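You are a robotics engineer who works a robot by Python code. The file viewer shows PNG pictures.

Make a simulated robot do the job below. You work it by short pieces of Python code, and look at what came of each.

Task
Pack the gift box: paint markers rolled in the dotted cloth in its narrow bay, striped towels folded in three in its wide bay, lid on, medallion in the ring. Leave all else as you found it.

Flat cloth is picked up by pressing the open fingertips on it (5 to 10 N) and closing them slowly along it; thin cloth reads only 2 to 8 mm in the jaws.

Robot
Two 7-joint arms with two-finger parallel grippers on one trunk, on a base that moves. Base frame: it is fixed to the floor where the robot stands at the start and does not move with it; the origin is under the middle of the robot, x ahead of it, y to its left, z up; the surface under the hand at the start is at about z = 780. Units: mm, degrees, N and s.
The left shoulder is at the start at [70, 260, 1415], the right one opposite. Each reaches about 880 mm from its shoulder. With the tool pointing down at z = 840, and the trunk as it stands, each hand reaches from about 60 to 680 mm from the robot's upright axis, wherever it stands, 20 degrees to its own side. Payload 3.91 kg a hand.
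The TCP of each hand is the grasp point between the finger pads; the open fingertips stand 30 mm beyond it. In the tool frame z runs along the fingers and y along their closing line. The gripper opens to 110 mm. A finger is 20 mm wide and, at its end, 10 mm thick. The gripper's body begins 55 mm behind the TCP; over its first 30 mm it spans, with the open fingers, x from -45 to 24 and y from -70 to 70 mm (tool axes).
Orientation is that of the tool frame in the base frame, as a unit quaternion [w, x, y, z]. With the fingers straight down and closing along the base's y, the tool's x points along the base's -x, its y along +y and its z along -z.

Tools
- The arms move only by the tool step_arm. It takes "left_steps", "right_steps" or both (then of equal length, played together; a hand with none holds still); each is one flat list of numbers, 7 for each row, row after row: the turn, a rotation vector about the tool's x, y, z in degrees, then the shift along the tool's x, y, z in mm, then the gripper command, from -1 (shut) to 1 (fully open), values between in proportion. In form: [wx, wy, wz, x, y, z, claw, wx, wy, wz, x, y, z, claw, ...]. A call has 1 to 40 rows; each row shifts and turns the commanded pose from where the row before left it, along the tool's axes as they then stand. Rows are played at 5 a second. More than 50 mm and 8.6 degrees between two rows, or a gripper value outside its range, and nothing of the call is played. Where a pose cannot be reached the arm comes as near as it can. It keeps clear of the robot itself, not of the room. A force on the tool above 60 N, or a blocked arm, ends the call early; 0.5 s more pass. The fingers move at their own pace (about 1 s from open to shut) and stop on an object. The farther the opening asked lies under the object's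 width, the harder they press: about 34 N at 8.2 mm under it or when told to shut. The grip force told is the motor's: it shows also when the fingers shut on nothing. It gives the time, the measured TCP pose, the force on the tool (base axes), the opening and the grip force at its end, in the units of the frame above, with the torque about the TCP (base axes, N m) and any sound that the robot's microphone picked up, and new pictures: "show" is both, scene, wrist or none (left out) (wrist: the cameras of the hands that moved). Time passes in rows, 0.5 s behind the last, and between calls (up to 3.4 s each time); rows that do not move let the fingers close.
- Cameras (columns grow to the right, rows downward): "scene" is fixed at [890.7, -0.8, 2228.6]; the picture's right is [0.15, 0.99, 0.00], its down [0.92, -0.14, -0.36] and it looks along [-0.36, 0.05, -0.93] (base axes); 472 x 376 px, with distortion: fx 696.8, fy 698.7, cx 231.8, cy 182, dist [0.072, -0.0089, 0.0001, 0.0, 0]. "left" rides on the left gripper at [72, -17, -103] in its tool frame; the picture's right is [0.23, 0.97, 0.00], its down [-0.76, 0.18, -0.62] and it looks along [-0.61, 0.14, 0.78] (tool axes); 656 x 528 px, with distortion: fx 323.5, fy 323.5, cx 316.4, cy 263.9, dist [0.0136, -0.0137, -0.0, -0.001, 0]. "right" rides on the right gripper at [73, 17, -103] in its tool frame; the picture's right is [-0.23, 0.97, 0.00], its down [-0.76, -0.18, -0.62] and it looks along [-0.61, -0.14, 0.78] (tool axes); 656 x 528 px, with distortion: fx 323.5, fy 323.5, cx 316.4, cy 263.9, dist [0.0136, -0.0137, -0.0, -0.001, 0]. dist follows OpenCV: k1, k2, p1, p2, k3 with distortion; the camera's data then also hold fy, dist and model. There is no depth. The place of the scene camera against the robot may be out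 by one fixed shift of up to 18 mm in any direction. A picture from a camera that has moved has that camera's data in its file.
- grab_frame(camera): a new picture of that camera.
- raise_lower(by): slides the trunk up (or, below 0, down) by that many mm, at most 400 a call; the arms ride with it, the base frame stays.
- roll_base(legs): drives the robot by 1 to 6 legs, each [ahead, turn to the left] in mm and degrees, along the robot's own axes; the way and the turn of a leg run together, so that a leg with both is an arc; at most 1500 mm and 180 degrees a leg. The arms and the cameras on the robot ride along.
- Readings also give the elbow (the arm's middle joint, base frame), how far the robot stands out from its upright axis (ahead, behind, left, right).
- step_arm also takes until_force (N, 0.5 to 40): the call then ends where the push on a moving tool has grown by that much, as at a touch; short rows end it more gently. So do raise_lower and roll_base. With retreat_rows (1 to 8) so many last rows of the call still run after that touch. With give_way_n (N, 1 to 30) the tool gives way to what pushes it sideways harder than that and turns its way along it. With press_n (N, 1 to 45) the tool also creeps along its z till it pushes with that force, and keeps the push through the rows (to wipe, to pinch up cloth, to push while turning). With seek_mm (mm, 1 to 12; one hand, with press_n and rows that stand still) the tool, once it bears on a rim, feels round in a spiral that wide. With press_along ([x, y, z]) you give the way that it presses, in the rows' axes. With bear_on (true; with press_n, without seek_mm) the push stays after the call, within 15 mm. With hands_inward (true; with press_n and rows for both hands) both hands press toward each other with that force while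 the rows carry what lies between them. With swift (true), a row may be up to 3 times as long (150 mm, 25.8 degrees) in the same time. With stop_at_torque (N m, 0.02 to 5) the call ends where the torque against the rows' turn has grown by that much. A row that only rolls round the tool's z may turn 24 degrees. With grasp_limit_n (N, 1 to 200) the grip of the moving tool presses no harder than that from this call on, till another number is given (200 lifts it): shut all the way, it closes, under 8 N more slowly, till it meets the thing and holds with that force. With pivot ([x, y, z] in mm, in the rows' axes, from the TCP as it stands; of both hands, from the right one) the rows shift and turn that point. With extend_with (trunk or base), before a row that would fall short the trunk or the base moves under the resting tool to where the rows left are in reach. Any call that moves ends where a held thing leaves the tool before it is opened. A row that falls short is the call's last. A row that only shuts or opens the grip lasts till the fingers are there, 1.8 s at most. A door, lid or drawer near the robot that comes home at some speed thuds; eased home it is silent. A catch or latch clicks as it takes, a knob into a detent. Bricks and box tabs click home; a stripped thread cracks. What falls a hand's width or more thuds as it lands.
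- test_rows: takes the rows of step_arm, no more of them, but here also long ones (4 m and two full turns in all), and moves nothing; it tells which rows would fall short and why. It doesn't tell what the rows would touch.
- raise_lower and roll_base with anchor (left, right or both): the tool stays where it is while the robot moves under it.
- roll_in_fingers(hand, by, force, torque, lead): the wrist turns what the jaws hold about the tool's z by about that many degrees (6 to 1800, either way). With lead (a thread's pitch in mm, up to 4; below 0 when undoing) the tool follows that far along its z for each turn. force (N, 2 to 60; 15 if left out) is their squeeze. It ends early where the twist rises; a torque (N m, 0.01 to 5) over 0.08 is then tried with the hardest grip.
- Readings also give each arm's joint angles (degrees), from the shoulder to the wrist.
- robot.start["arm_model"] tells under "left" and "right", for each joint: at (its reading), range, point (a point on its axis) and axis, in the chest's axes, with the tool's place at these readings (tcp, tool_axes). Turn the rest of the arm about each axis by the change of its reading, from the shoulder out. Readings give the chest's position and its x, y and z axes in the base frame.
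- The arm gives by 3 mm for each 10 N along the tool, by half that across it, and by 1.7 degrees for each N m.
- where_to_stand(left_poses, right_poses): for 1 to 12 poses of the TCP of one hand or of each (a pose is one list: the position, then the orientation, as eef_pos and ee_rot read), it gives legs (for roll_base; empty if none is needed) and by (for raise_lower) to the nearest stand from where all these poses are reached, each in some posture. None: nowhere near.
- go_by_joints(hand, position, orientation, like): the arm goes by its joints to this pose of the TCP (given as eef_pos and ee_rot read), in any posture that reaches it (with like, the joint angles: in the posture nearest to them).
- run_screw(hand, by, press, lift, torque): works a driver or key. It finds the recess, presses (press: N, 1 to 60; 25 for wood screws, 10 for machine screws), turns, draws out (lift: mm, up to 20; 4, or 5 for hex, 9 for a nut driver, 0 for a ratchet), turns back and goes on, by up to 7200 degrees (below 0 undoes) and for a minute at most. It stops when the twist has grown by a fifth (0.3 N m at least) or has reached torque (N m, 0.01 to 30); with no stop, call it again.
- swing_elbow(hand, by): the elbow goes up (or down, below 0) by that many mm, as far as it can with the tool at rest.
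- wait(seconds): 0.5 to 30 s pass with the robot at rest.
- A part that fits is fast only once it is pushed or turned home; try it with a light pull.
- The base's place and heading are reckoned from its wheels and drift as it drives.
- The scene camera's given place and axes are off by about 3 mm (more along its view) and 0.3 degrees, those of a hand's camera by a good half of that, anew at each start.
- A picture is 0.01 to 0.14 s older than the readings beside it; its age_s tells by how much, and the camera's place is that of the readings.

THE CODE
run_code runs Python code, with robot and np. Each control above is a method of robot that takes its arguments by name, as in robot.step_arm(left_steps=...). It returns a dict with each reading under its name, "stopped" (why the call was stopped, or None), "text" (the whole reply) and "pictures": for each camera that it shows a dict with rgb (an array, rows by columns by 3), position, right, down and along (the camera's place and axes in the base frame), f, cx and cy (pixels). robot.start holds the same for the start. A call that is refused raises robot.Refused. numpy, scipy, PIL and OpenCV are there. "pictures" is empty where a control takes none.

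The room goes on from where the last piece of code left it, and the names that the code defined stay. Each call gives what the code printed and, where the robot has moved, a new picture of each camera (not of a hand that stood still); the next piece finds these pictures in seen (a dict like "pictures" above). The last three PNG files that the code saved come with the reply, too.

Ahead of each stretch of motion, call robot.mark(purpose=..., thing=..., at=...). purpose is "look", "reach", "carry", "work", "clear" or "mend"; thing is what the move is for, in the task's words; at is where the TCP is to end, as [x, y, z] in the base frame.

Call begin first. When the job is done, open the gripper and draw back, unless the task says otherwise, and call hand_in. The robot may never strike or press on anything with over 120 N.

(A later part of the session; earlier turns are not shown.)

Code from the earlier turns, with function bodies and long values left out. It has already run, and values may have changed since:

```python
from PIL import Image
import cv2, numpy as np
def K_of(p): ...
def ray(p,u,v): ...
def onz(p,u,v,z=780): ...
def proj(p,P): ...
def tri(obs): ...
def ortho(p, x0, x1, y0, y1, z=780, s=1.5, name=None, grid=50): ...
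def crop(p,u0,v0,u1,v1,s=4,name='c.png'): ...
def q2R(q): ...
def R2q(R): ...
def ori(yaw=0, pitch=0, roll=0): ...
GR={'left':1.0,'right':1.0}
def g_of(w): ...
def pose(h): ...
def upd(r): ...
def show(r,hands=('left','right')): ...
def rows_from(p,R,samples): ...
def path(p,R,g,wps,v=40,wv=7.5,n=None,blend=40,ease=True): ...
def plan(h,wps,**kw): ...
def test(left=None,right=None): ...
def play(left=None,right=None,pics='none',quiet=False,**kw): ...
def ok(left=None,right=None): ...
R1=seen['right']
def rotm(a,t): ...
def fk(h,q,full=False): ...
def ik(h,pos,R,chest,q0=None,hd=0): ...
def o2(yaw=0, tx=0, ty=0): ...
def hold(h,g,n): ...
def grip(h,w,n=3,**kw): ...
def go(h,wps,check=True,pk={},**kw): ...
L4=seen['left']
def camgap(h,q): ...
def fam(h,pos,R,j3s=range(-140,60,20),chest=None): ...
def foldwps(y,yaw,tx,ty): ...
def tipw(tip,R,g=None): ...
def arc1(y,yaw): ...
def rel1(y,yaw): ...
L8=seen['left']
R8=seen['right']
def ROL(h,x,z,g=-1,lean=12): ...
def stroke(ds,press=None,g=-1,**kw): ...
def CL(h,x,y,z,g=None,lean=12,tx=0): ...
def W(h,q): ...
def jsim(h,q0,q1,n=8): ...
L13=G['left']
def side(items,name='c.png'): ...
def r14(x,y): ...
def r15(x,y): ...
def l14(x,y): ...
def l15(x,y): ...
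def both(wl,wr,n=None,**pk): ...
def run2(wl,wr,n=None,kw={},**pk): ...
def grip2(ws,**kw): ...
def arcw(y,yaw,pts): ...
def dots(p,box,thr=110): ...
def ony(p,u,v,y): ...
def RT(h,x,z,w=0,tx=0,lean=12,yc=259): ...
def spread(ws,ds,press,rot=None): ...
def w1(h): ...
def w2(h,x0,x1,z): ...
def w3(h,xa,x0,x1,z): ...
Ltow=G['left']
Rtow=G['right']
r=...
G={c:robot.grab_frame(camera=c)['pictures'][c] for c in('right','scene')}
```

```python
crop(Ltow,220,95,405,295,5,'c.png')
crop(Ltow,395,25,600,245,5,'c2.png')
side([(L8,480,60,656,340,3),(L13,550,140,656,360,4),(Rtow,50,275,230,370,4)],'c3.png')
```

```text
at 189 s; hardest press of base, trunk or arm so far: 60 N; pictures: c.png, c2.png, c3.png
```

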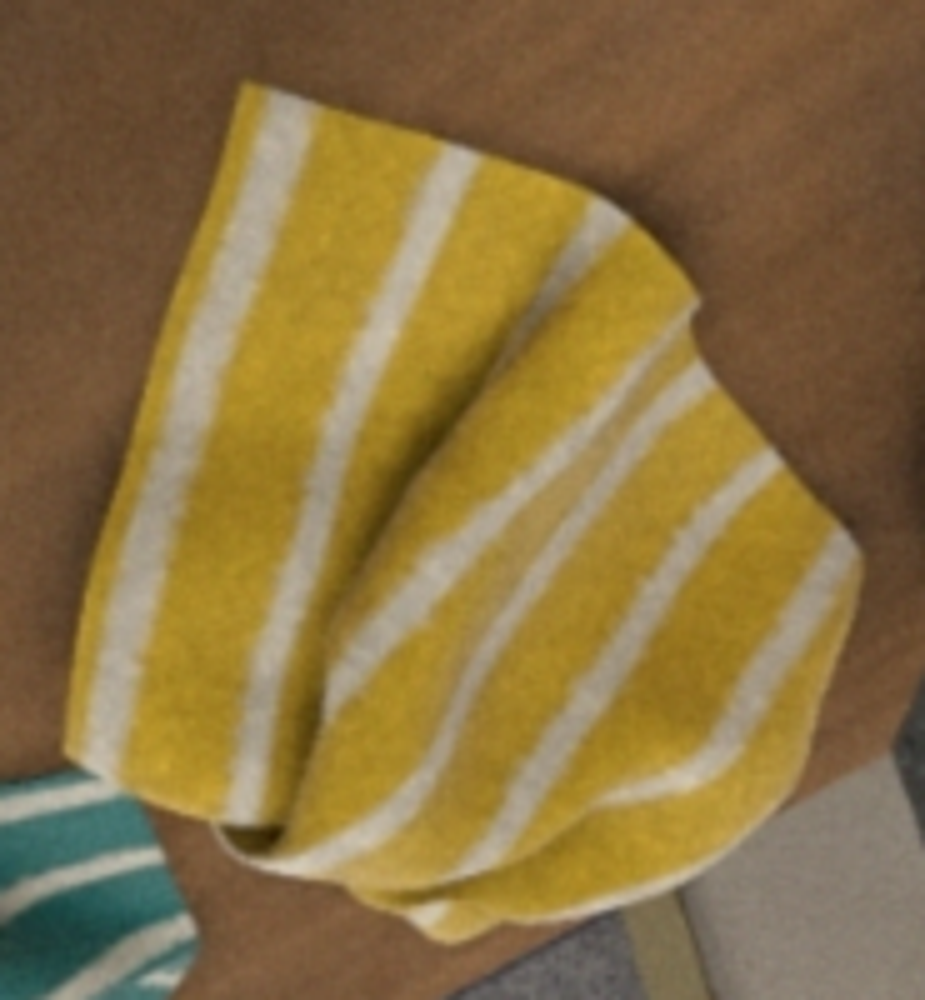

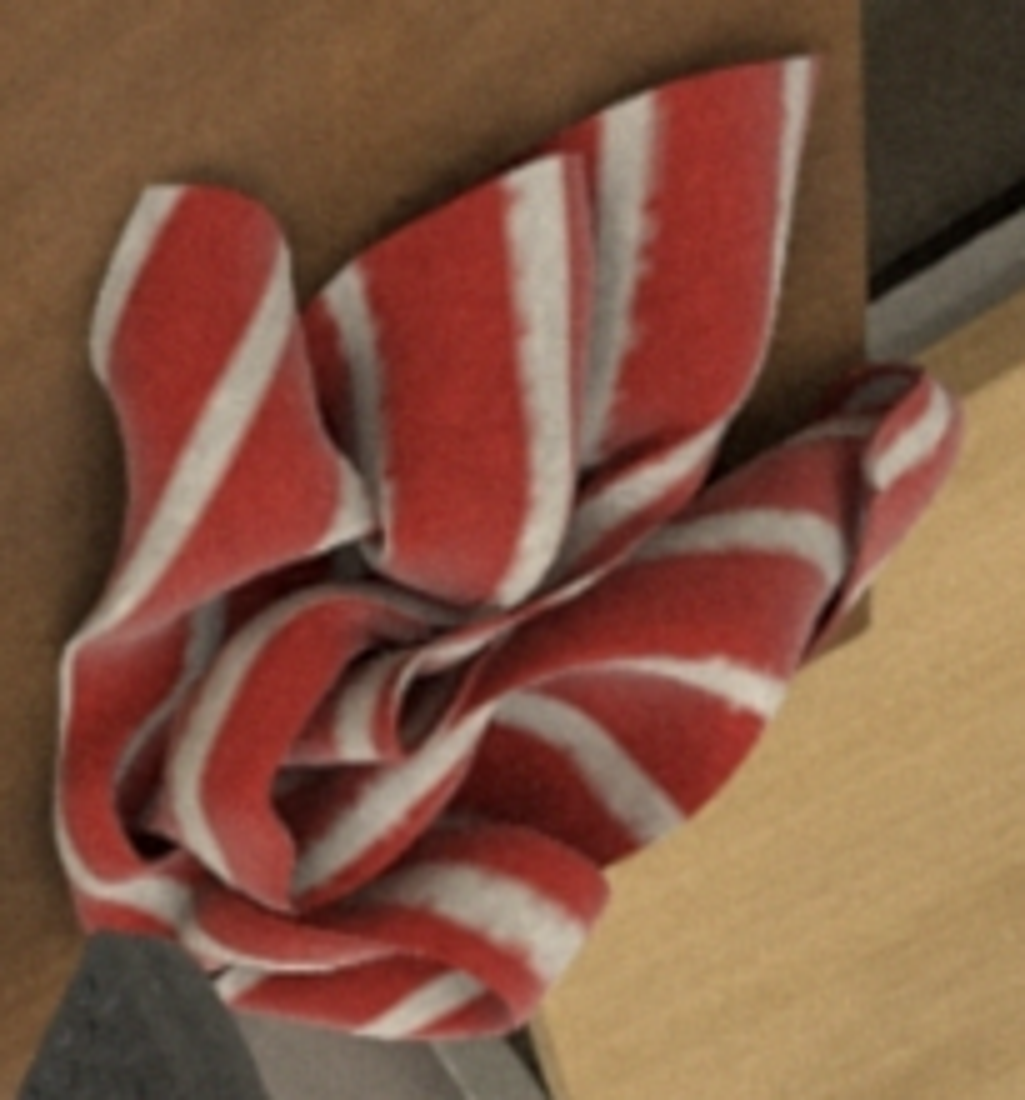

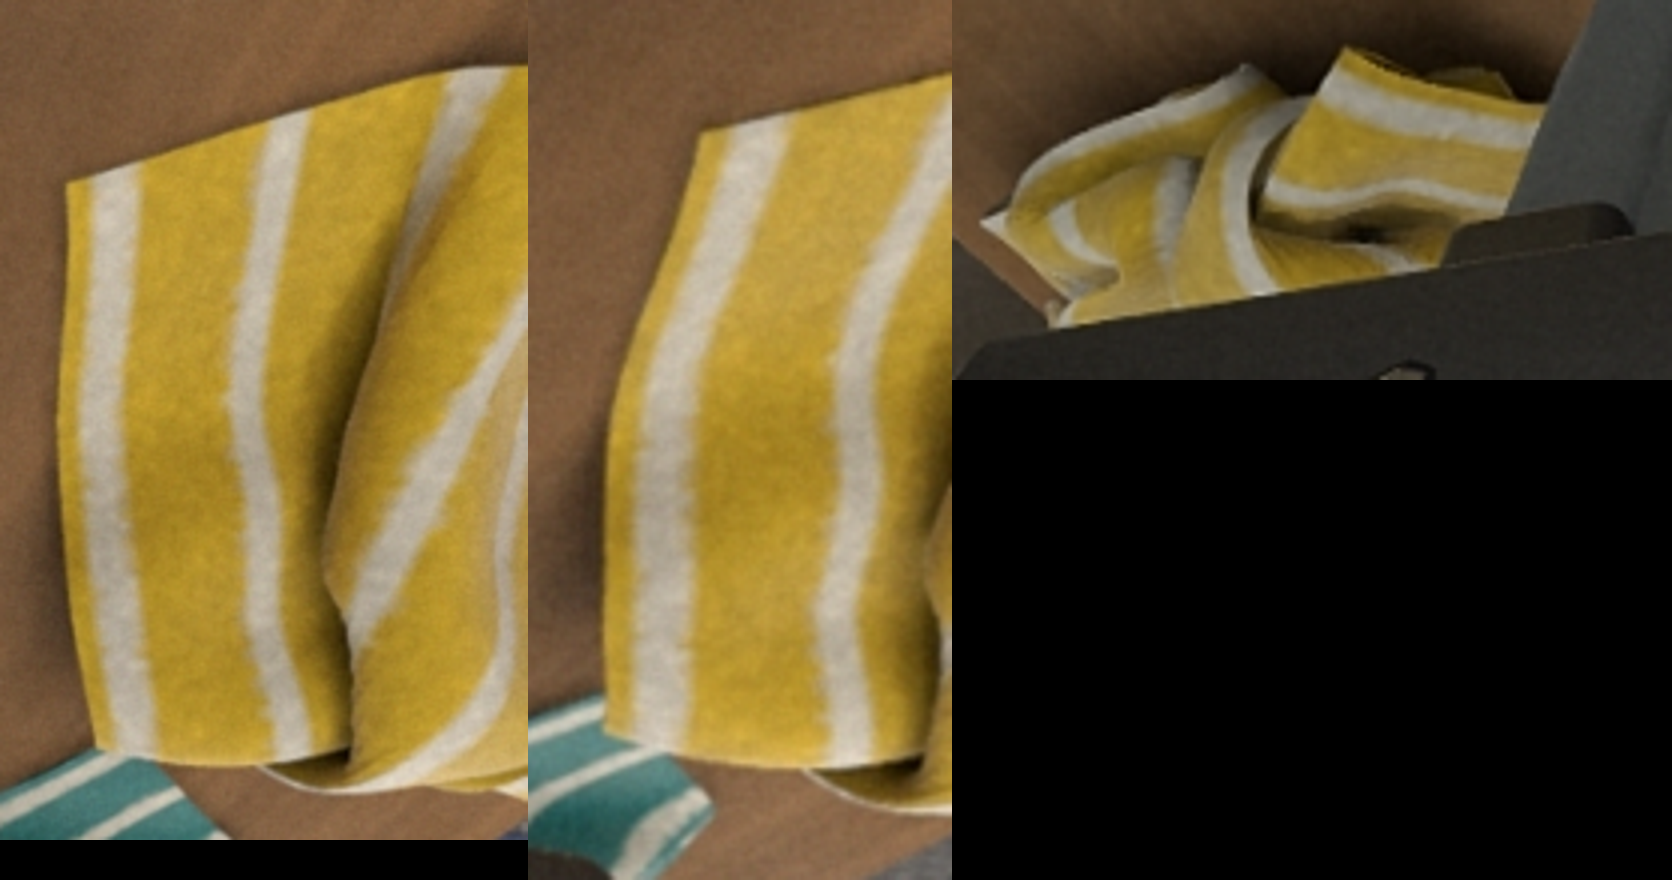

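```python
print('Y A',tri([(Ltow,220+243/5,95+82/5),(L8,480+66/3,60+183/3),(R1,553,59)]))
print('Y fold',tri([(Ltow,220+66/5,95+750/5),(L8,480+97/3,60+748/3),(R1,469,111),(Rtow,50+(1347-952)/4,275+46/4)]))
print('Y s2',tri([(Ltow,220+462/5,95+150/5),(L8,480+290/3,60+118/3)]),'s1',tri([(Ltow,220+293/5,95+96/5),(L8,480+116/3,60+170/3)]))
print('R c1',tri([(Ltow,395+147/5,25+186/5),(L4,393,184),(R1,594,86)]))
print('R c2',tri([(Ltow,395+818/5,25+56/5),(L4,617,8),(R1,616,104)]))
print('R c3',tri([(Ltow,395+580/5,25+152/5),(L4,533,99)]))
side([(R8,0,20,160,330,3),(Rtow,0,0,160,270,3),(R1,335,60,455,170,5)],'c.png')
```

```text
Y A (array([783.8, 404.8, 775.2]), array([3.5, 2.4, 3.5]))
Y fold (array([851.5, 290. , 807.8]), array([4.7, 1.3, 3.3, 4.3]))
Y s2 (array([799.2, 428.9, 801. ]), array([0.2, 0.2])) s1 (array([774.3, 415.1, 803.3]), array([0.3, 0.3]))
R c1 (array([833.5, 521.5, 777.8]), array([3.3, 1.2, 4.2]))
R c2 (array([892.3, 623.3, 768.8]), array([1.9, 2.6, 2.3]))
R c3 (array([871.1, 580.9, 784.3]), array([2.3, 2.3]))
at 189 s; hardest press of base, trunk or arm so far: 60 N; pictures: c.png
```

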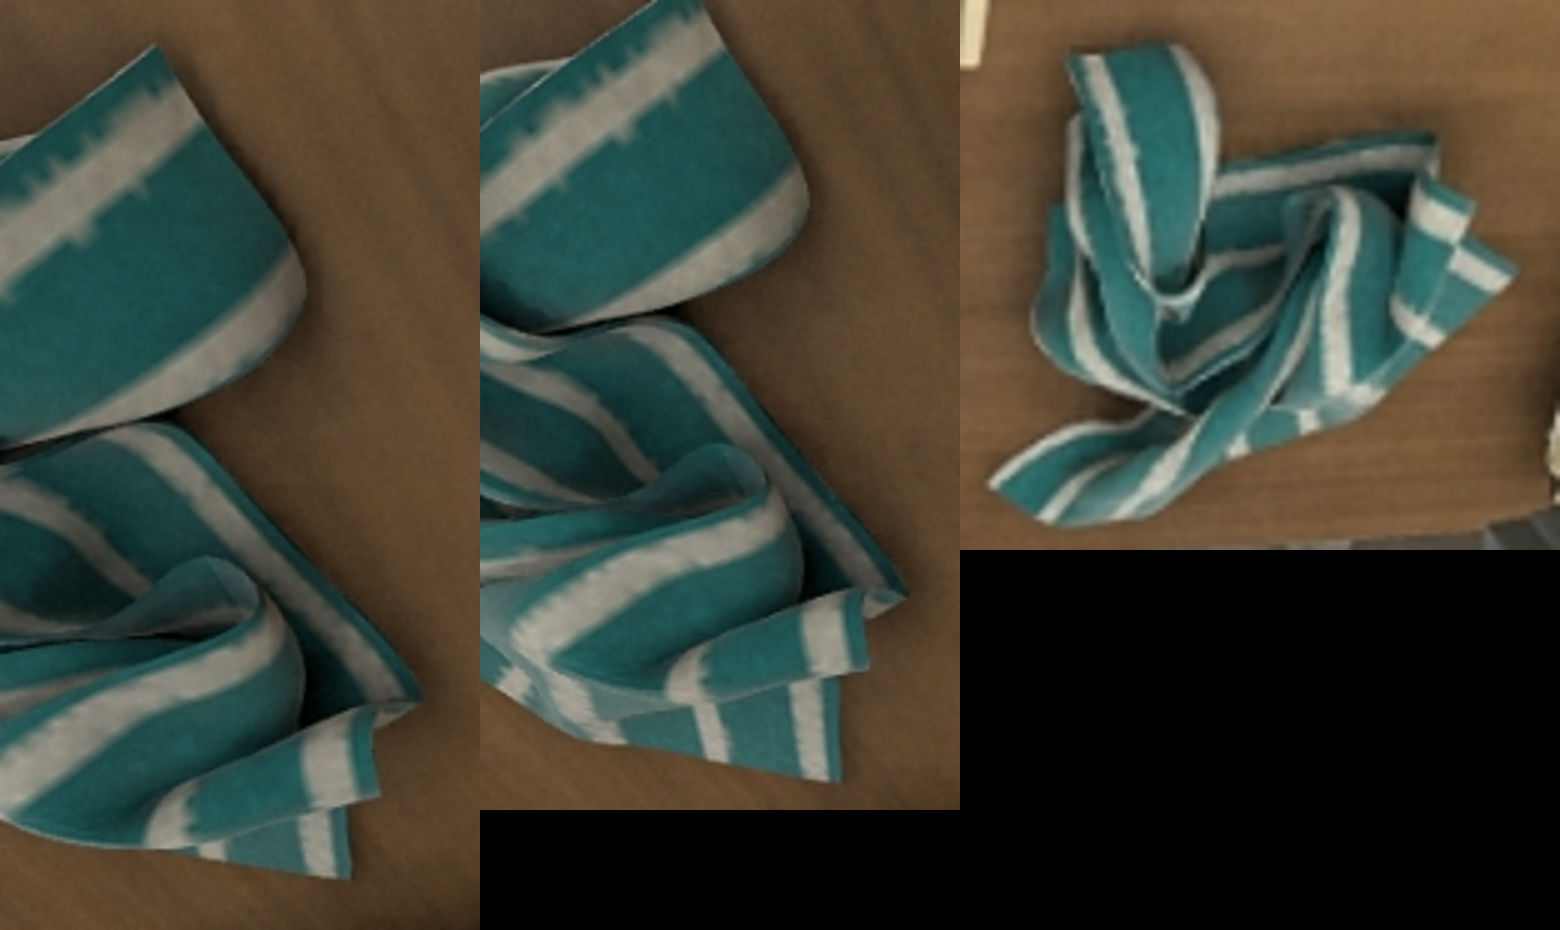

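```python
robot.mark(purpose='reach',thing='yellow striped towel',at=[815,400,812])
r=upd(robot.roll_base(legs=[[0,-20.8]],anchor='both'));show(r);print(r['robot x, y, heading'],r['left_elbow'],r['right_elbow'],r['chest position'])
```

```text
t 192.5 stopped: None
left [752.5, 426.8, 957.2] z [0.31, 0.0, -0.95] y [0.732, 0.638, 0.239] F [0.3, 0.0, 0.4] T [0.0, 0.05, 0.0] w 89.5 gf 0.0 J [66.4, 42.8, -97.8, 105.5, -59.9, -38.1, 94.3]
right [519.7, -132.5, 935.4] z [-0.01, 0.05, -1.0] y [-1.0, -0.0, 0.006] F [-0.4, -0.2, 0.3] T [0.02, -0.05, 0.0] w 99.8 gf 0.0 J [54.2, 50.2, -101.7, 130.6, -69.0, -41.5, 73.3]
[262.6, 149.8, -0.6] [604.0, 644.0, 1290.0] [538.0, -382.0, 1253.0] [259.7, 151.5, 1413.3]
at 192 s; hardest press of base, trunk or arm so far: 60 N; pictures: scene
```

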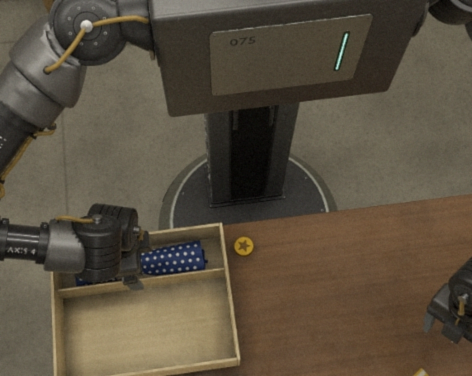

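```python
r=run2([tipw([800,402,880],o2(-22,6),g_of(55)),tipw([808,400,840],o2(-12,0),g_of(44))],None,v=22,blend=15)
Ly=robot.grab_frame(camera='left')['pictures']['left']
ortho(Ly,750,950,300,500,z=784,s=4,grid=20,name='o.png')
```

```text
t 194.5 stopped: None
left [807.7, 400.1, 870.3] z [0.0, -0.0, -1.0] y [0.209, 0.978, -0.002] F [0.3, -0.5, 0.0] T [0.05, 0.03, 0.0] w 45.5 gf 0.1 J [60.6, 23.9, -90.9, 60.7, -65.0, -16.7, 111.6]
at 195 s; hardest press of base, trunk or arm so far: 60 N; pictures: scene, left, o.png
```

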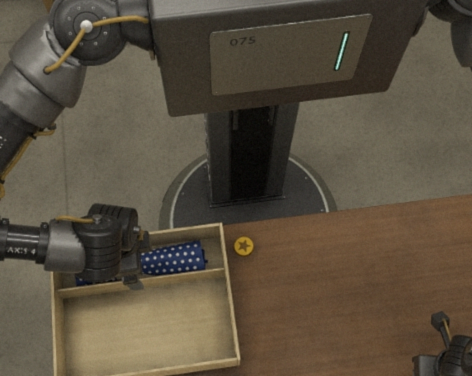

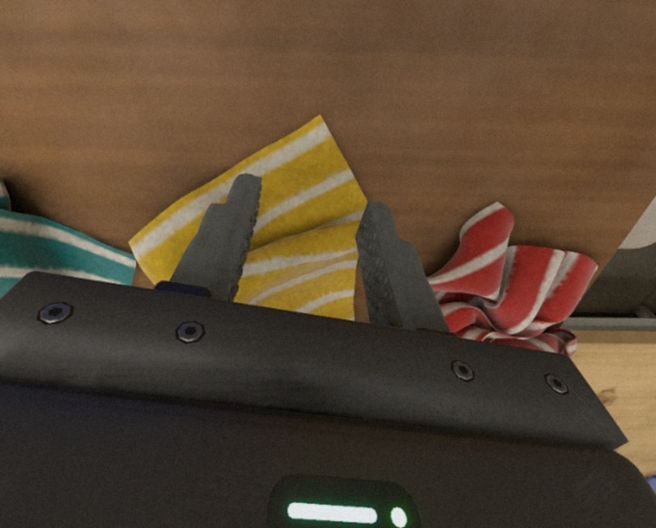

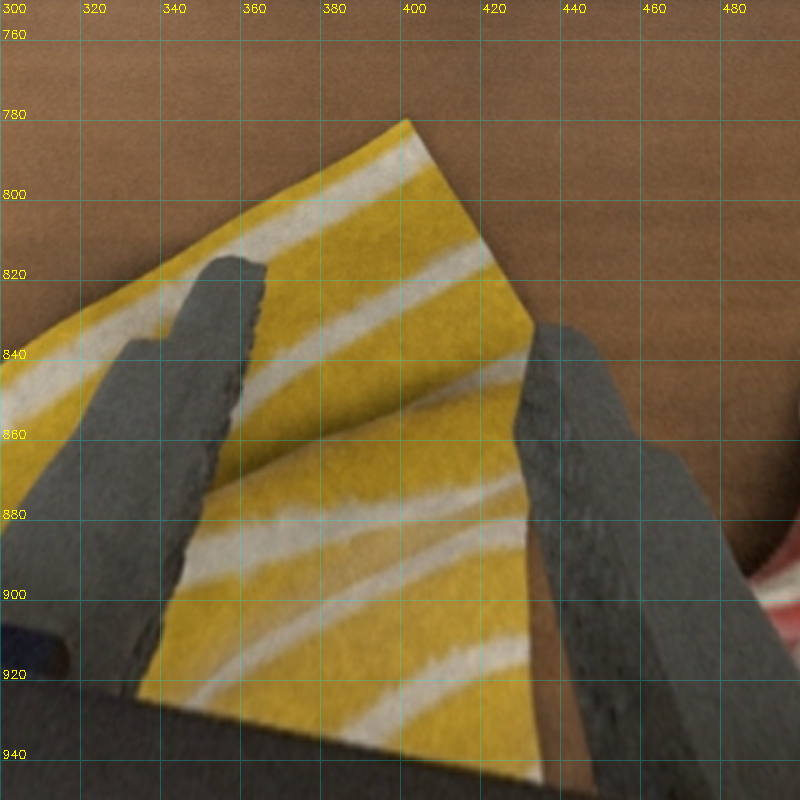

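```python
def pinch(h,ws,press=7,ds=None,still=3):
    rows=[0,0,0,0,0,0,GR[h]]*still
    for i,w in enumerate(ws): rows+=[0,0,0,0,ds[i] if ds else 0,0,g_of(w)]
    r=upd(robot.step_arm(**{h+'_steps':rows},press_n=press));GR[h]=g_of(ws[-1]);show(r,[h]);return r
r=run2([tipw([807,394,820],o2(-13),g_of(38)),tipw([807,394,787],o2(-13),g_of(38))],None,v=18,blend=10)
robot.mark(purpose='work',thing='yellow striped towel',at=[807,394,812])
r=pinch('left',[32,26,20,14,7,0,0],still=4)
```

```text
t 195.9 stopped: None
left [807.6, 394.4, 816.8] z [-0.0, -0.0, -1.0] y [0.221, 0.975, -0.002] F [0.5, -0.3, -0.1] T [0.04, 0.07, 0.0] w 37.5 gf 0.1 J [56.6, 18.1, -92.9, 47.2, -58.1, -13.7, 103.5]
t 199.8 stopped: None
left [807.9, 393.7, 811.8] z [-0.0, 0.0, -1.0] y [0.224, 0.974, -0.0] F [-0.6, -0.1, 8.0] T [-0.04, 0.09, 0.01] w 0.0 gf 20.3 J [56.2, 17.0, -93.1, 44.7, -57.5, -13.0, 102.0]
left_mean force [0.05, 0.11, 6.13]
right_mean force [-0.46, -0.05, 0.38]
at 200 s; hardest press of base, trunk or arm so far: 60 N; pictures: scene, left
```

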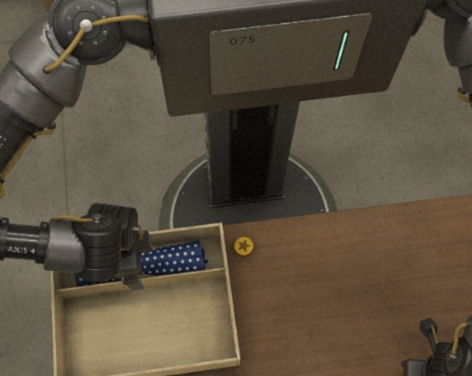

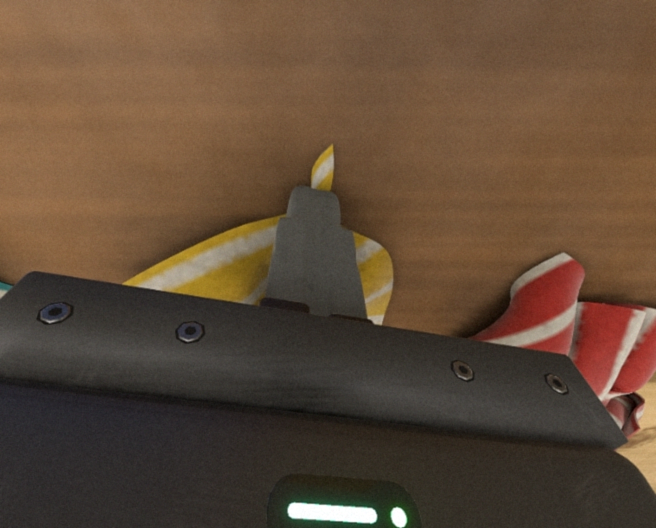

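```python
r=run2([tipw([805,394,805],o2(-13,3))],None,v=10)
```

```text
t 201.1 stopped: None
left [803.0, 393.6, 832.3] z [0.05, -0.0, -1.0] y [0.226, 0.974, 0.01] F [0.6, -0.1, 0.0] T [0.01, 0.08, 0.0] w 0.0 gf 20.0 J [56.5, 22.5, -91.2, 57.8, -58.0, -19.5, 107.3]
at 201 s; hardest press of base, trunk or arm so far: 60 N; pictures: scene, left
```

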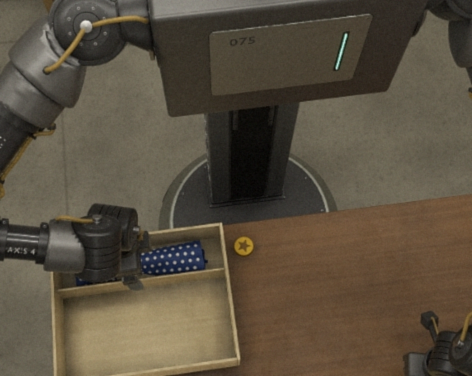

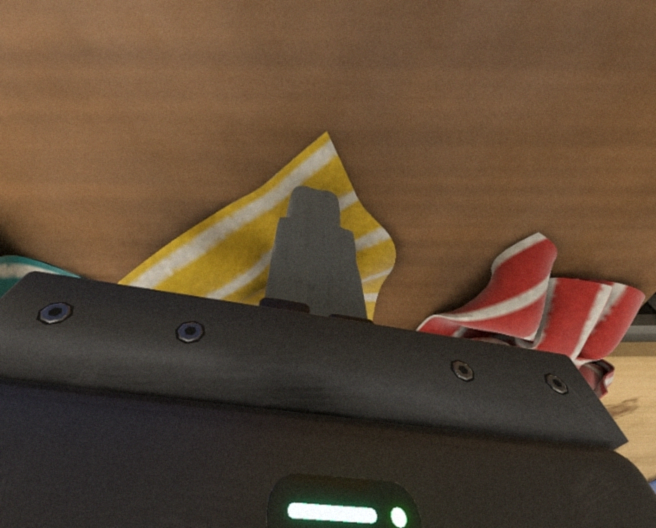

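```python
Ly=seen['left']
ortho(Ly,750,900,320,470,z=783,s=5,grid=20,name='o.png')
print(onz(Ly,327,132,783))
```

```text
[775.4 398.6 783. ]
at 201 s; hardest press of base, trunk or arm so far: 60 N; pictures: o.png
```

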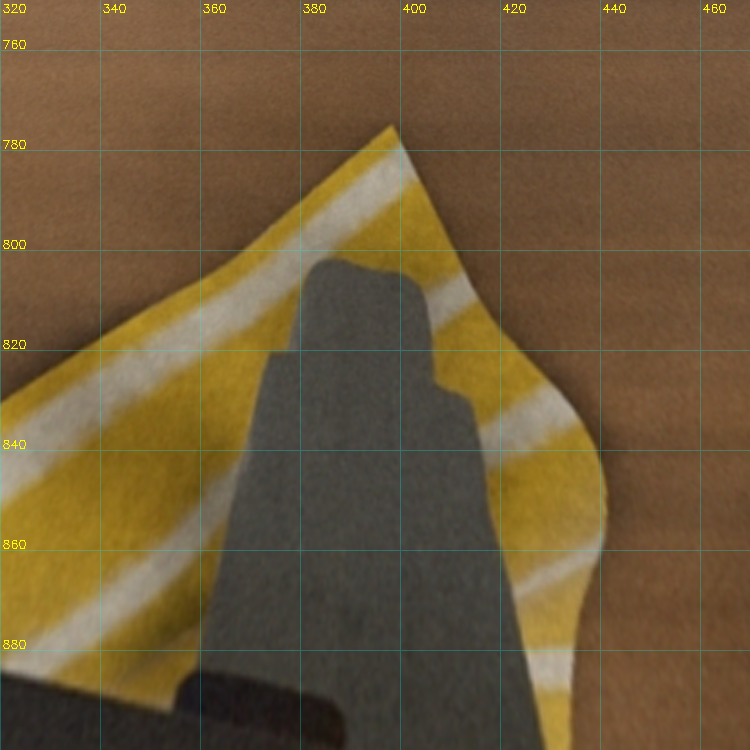

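```python
robot.mark(purpose='mend',thing='yellow striped towel',at=[816,389,812])
r=run2([tipw([816,389,812],o2(-12),g_of(56)),tipw([816,389,787],o2(-12),g_of(56))],None,v=8,blend=5,n=6)
r=pinch('left',[50,44,38,32,26,20,14],press=8,still=4)
Lm=robot.grab_frame(camera='left')['pictures']['left']
crop(Lm,160,80,460,330,3,'c.png')
```

```text
t 202.8 stopped: None
left [816.4, 389.9, 816.9] z [0.01, 0.0, -1.0] y [0.207, 0.978, 0.005] F [0.4, -0.2, 0.4] T [0.03, 0.05, 0.01] w 55.4 gf 0.1 J [56.6, 16.2, -91.9, 43.6, -58.2, -13.9, 102.4]
t 206.6 stopped: None
left [816.9, 389.1, 811.7] z [0.0, 0.0, -1.0] y [0.205, 0.979, 0.004] F [0.5, 0.9, 8.8] T [-0.01, 0.05, 0.01] w 13.6 gf 2.7 J [56.2, 15.0, -92.0, 40.7, -57.6, -13.0, 101.0]
left_mean force [0.26, 0.24, 6.85]
right_mean force [-0.31, 0.17, 0.67]
at 207 s; hardest press of base, trunk or arm so far: 60 N; pictures: scene, left, c.png
```

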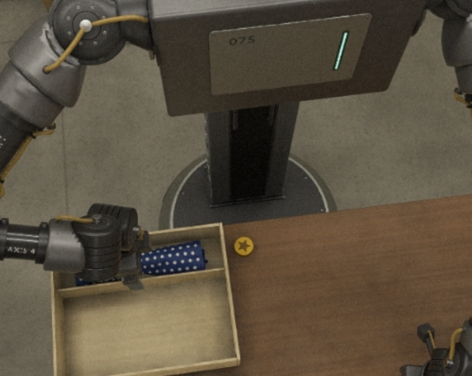

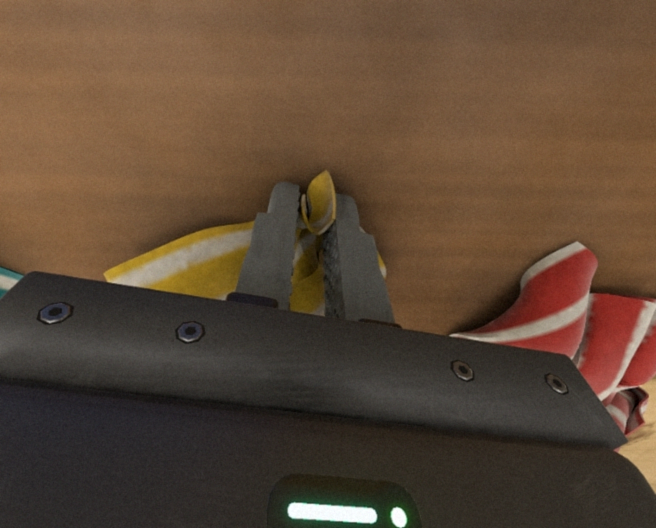

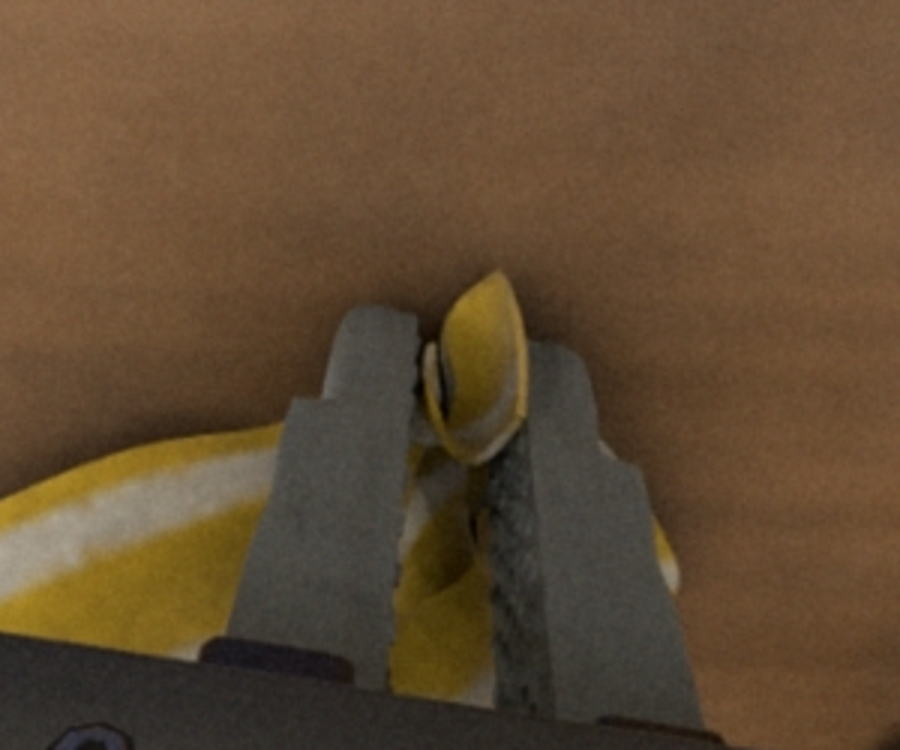

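```python
r=pinch('left',[7,0,0],press=6,still=0)
```

```text
t 208.0 stopped: None
left [816.4, 388.7, 811.8] z [0.01, 0.0, -1.0] y [0.205, 0.979, 0.007] F [1.2, 0.3, 4.9] T [0.02, 0.05, 0.01] w 3.0 gf 25.3 J [56.1, 15.4, -91.8, 41.8, -57.5, -13.7, 101.5]
left_mean force [1.05, 0.03, 6.16]
right_mean force [-0.42, 0.07, 0.48]
at 208 s; hardest press of base, trunk or arm so far: 60 N; pictures: scene, left
```

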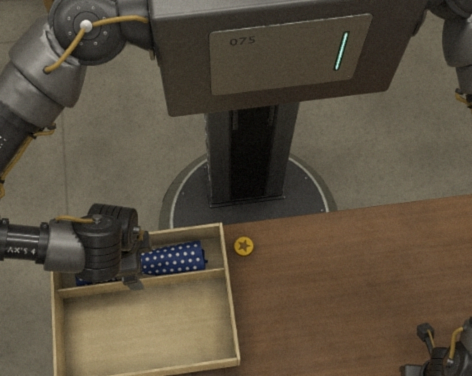

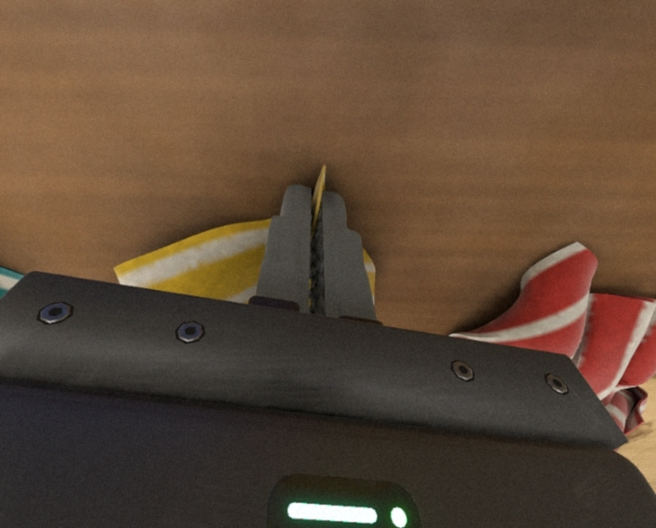

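```python
wl=[tipw([805,388,860],o2(-25,4,-3)),tipw([740,350,1030],o2(-62,5,-32)),tipw([630,290,1260],o2(-90,0,-80))]
wr=[tipw([560,-110,980],o2(90,0,30),1),tipw([620,-10,1140],o2(90,0,88),1)]
S=both(wl,wr,v=34,wv=7,blend=40);t=ok(**S);print(len(S['left']),t)
if 'every row' in t:
    robot.mark(purpose='work',thing='yellow striped towel',at=[630,320,1265])
    r=play(**S);print(r['left_elbow'],r['right_elbow'])
```

```text
18 every row is in reach
t 212.1 stopped: None
left [632.5, 321.5, 1264.1] z [0.0, -0.98, -0.17] y [1.0, 0.002, -0.004] F [0.8, 0.0, 0.1] T [0.06, 0.05, -0.08] w 2.8 gf 24.6 J [55.3, 71.7, -69.1, 133.0, -17.9, 25.7, 66.9]
right [620.0, -39.9, 1141.2] z [-0.0, 1.0, -0.03] y [-1.0, -0.002, -0.002] F [-2.5, -2.2, 1.4] T [-0.14, -0.03, -0.38] w 108.8 gf 0.1 J [42.6, 67.3, -82.2, 117.8, -6.0, 38.5, 45.9]
[459.0, 761.0, 1339.0] [448.0, -447.0, 1288.0]
at 212 s; hardest press of base, trunk or arm so far: 60 N; pictures: scene, right, left
```

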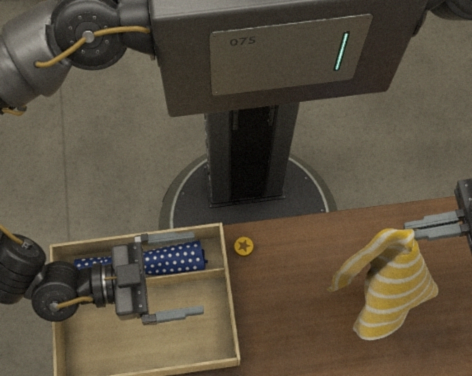

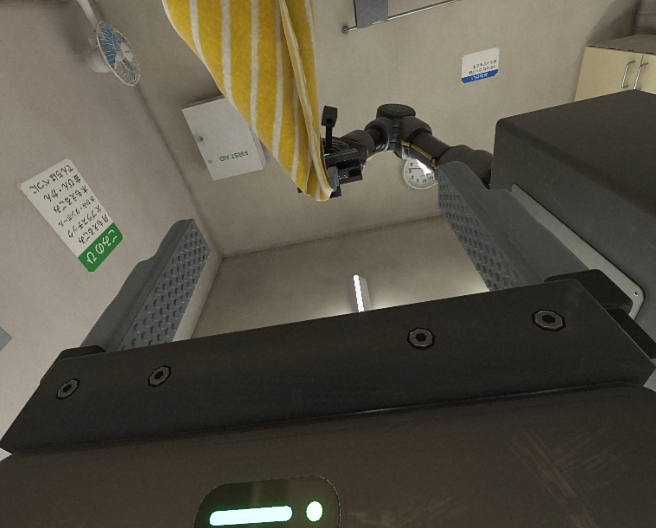

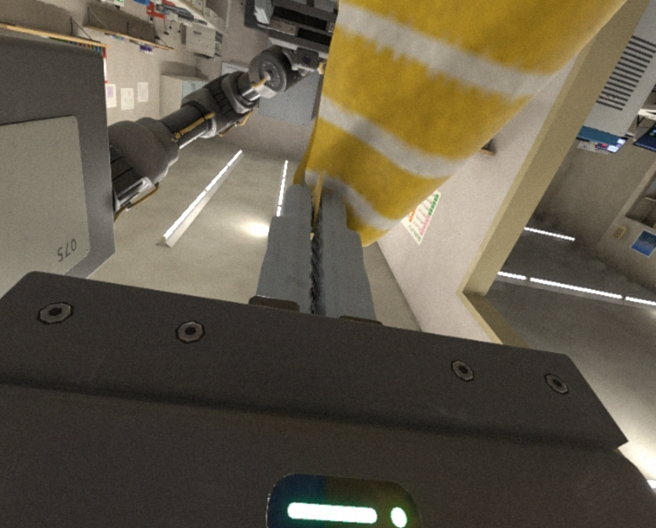

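```python
Ra=seen['right'];Sa=seen['scene']
robot.mark(purpose='reach',thing='yellow striped towel',at=[620,-26,1014])
r=run2(None,[tipw([620,0,1000],o2(90,0,62),1)],v=30,wv=7)
G={c:robot.grab_frame(camera=c)['pictures'][c] for c in('right','scene')}
crop(G['scene'],310,200,460,360,6,'c.png')
```

```text
t 215.1 stopped: None
right [620.2, -27.2, 1013.4] z [-0.0, 0.88, -0.47] y [-1.0, -0.002, -0.003] F [-2.2, -1.3, 0.9] T [-0.02, -0.15, -0.29] w 108.8 gf 0.1 J [46.3, 59.4, -89.0, 112.6, -21.6, 15.8, 36.9]
at 216 s; hardest press of base, trunk or arm so far: 60 N; pictures: scene, right, c.png
```

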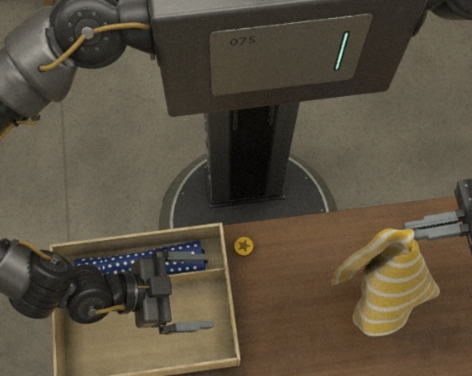

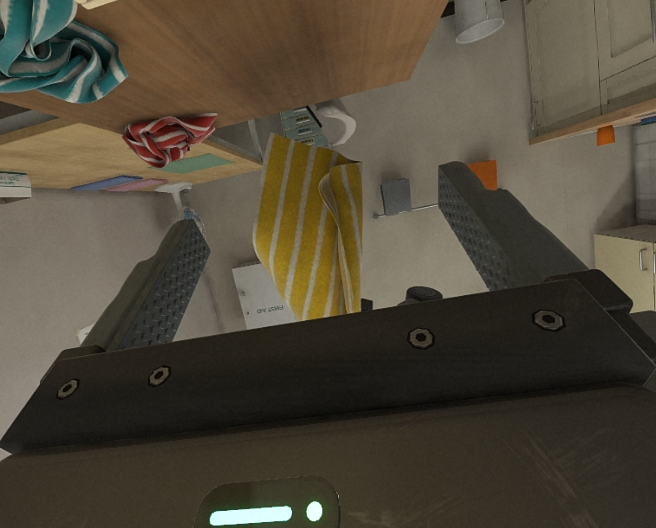

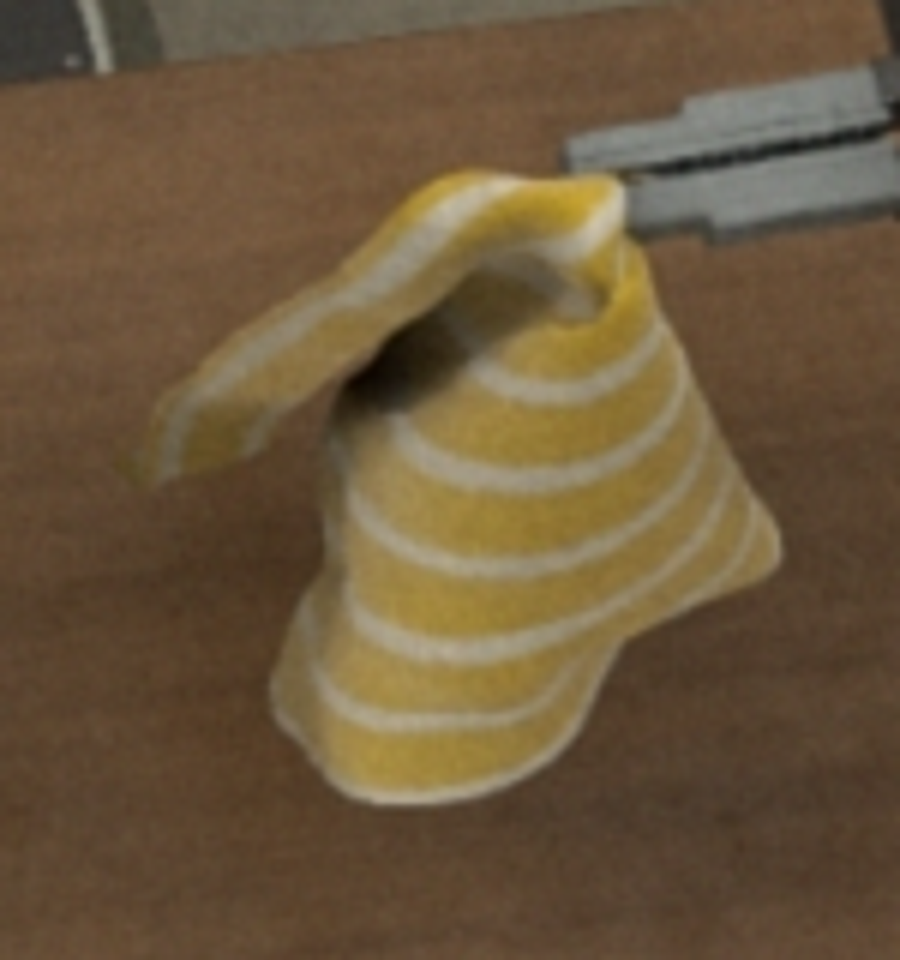

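```python
Rb=G['right'];Sb=G['scene']
def side180(items,name='c.png'):
    ims=[Image.fromarray(p['rgb'][v0:v1,u0:u1]).resize(((u1-u0)*s,(v1-v0)*s),Image.BICUBIC).rotate(180) for p,u0,v0,u1,v1,s in items]
    im=Image.new('RGB',(sum(i.width for i in ims),max(i.height for i in ims)));x=0
    for i in ims: im.paste(i,(x,0));x+=i.width
    im.save(name)
side([(Rb,240,120,380,330,5),(Ra,150,0,350,210,4)],'c.png')
```

```text
at 216 s; hardest press of base, trunk or arm so far: 60 N; pictures: c.png
```

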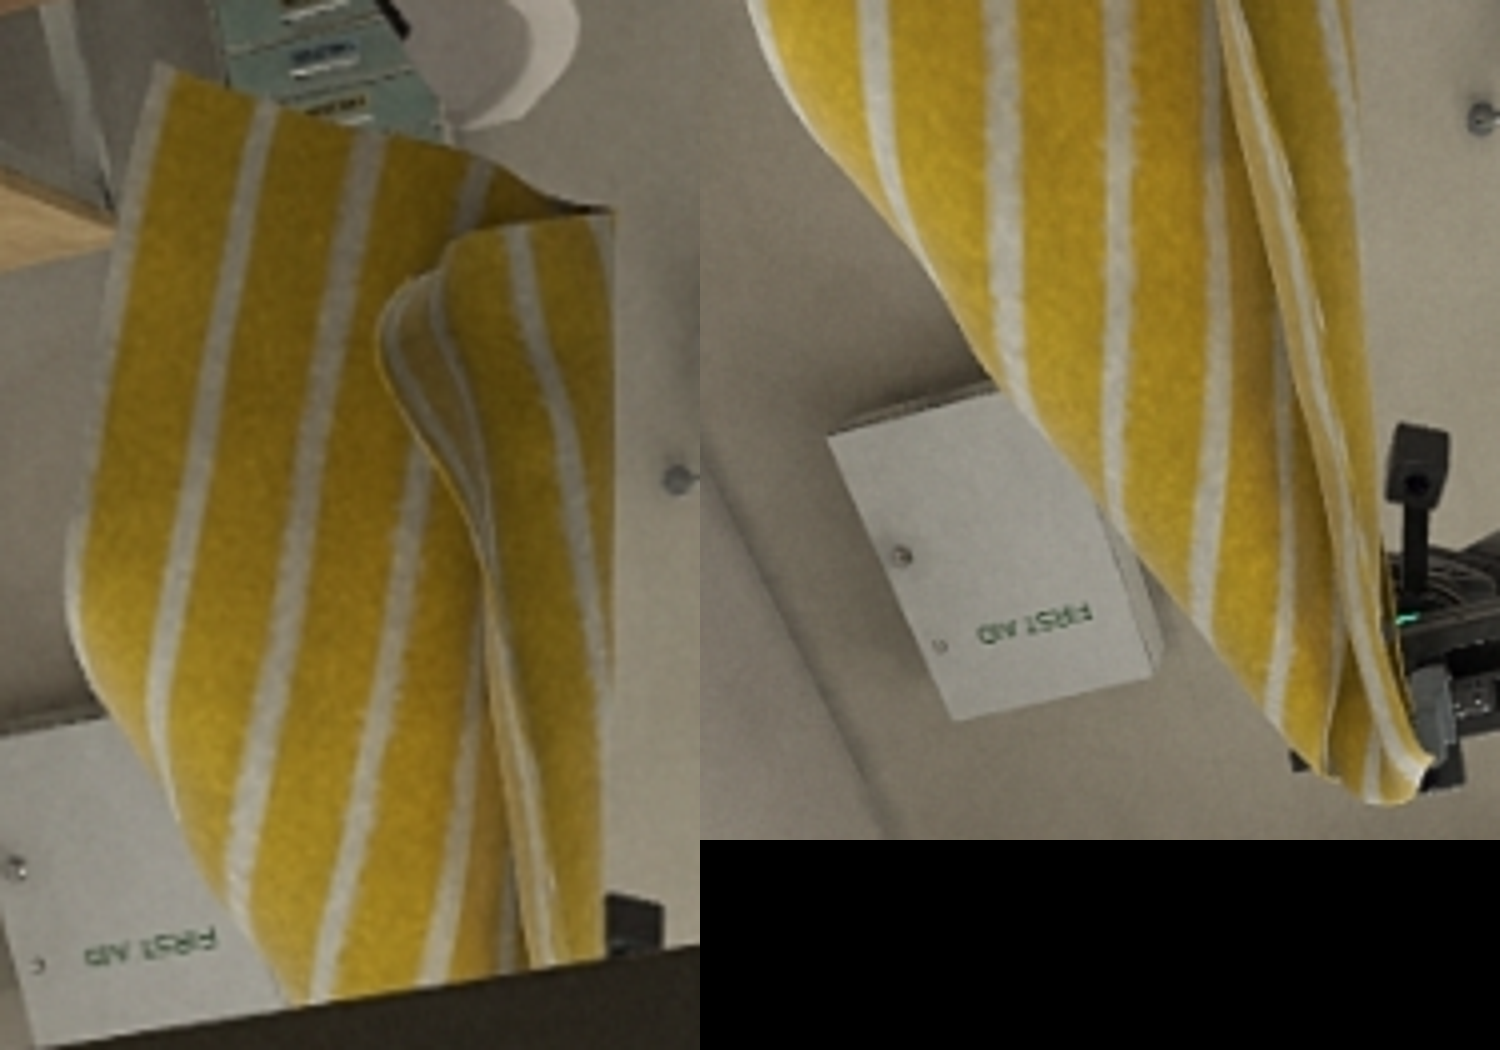

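```python
G={c:robot.grab_frame(camera=c)['pictures'][c] for c in('right','scene')}
Rb=G['right'];Sb=G['scene']
side([(Rb,295,150,370,250,9),(Sb,320,245,390,345,9)],'c.png')
tipL=pose('left')[0]+30*pose('left')[1].apply([0,0,1]);print(tipL)
for y in (260,300,340): print('C',ony(Rb,272,132,y),proj(Sb,ony(Rb,272,132,y)))
```

```text
[ 632.7  292.2 1258.6]
C [683.7 260.  899.5] [[351.8 316.9]]
C [691.4 300.  889.9] [[372.5 318.8]]
C [699.2 340.  880.3] [[393.1 320.8]]
at 219 s; hardest press of base, trunk or arm so far: 60 N; pictures: c.png
```

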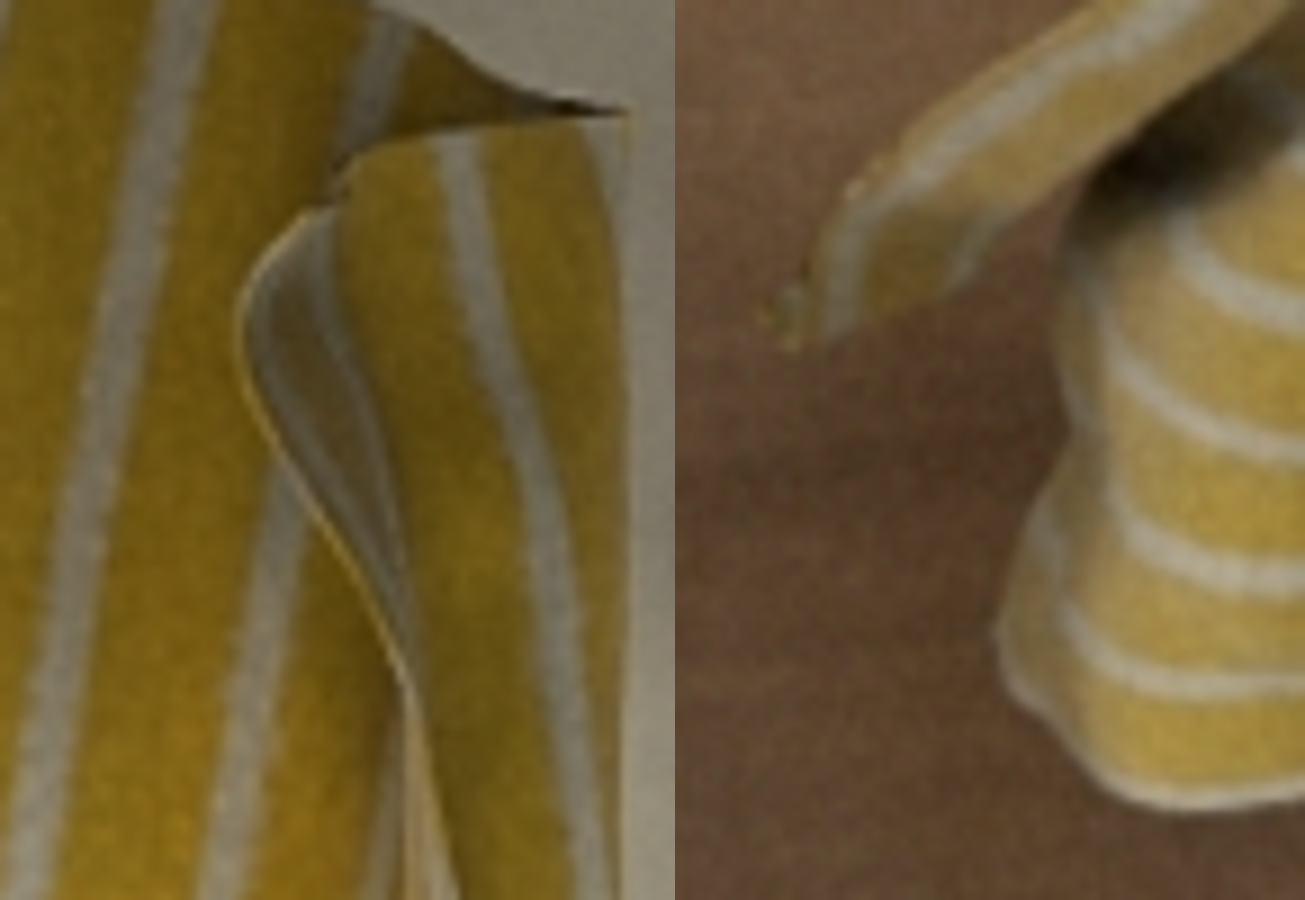

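```python
def s9(x,y): return (Sb,320+(x-675)/9-.45,245+y/9-.45)
def r9(x,y): return (Rb,295+x/9-.45,150+y/9-.45)
for n,a,b in (('corner',(762,312),(305,208)),('corner2',(795,348),(305,208)),('bulge',(795,348),(240,320)),('bulge2',(815,250),(240,320)),('s1 end',(835,335),(325,205)),('s2 end',(950,288),(345,180)),('s2 end b',(950,288),(455,135))):
    X,res=tri([s9(*a),r9(*b)]);print(n,X,res,'dist',round(np.linalg.norm(X-tipL)))
# epipolar curves of the edge points
im=np.array(Image.fromarray(Sb['rgb'][215:345,315:425]).resize((110*8,130*8),Image.BICUBIC))
for k,(x,y) in enumerate([(305,208),(240,320),(300,500),(405,690),(455,135),(625,112)]):
    _,u,v=r9(x,y);pts=np.array([ony(Rb,u,v,yy) for yy in range(150,330,20)]);uv=proj(Sb,pts)
    for (a,b),yy in zip(uv,range(150,330,20)):
        c=(int((a-315+.5)*8),int((b-215+.5)*8));cv2.circle(im,c,3,[(255,0,0),(0,255,0),(0,255,255),(255,0,255),(255,255,255),(0,0,255)][k],-1)
        if k==0: cv2.putText(im,str(yy),c,0,0.45,(255,255,255),1)
Image.fromarray(im).save('c.png')
```

```text
corner [621.9 220.6 964.7] [1.4 1.4] dist 303
corner2 [625.9 226.5 963.3] [2.5 2.5] dist 303
bulge [632.6 223.7 976. ] [1.5 1.5] dist 291
bulge2 [623.7 230.1 978. ] [11.1 11.1] dist 288
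s1 end [624.1 235.2 962.6] [2.7 2.7] dist 302
s2 end [619.5 261.1 958.2] [0.2 0.2] dist 302
s2 end b [611.  262.5 953.8] [7.6 7.6] dist 307
at 219 s; hardest press of base, trunk or arm so far: 60 N; pictures: c.png
```

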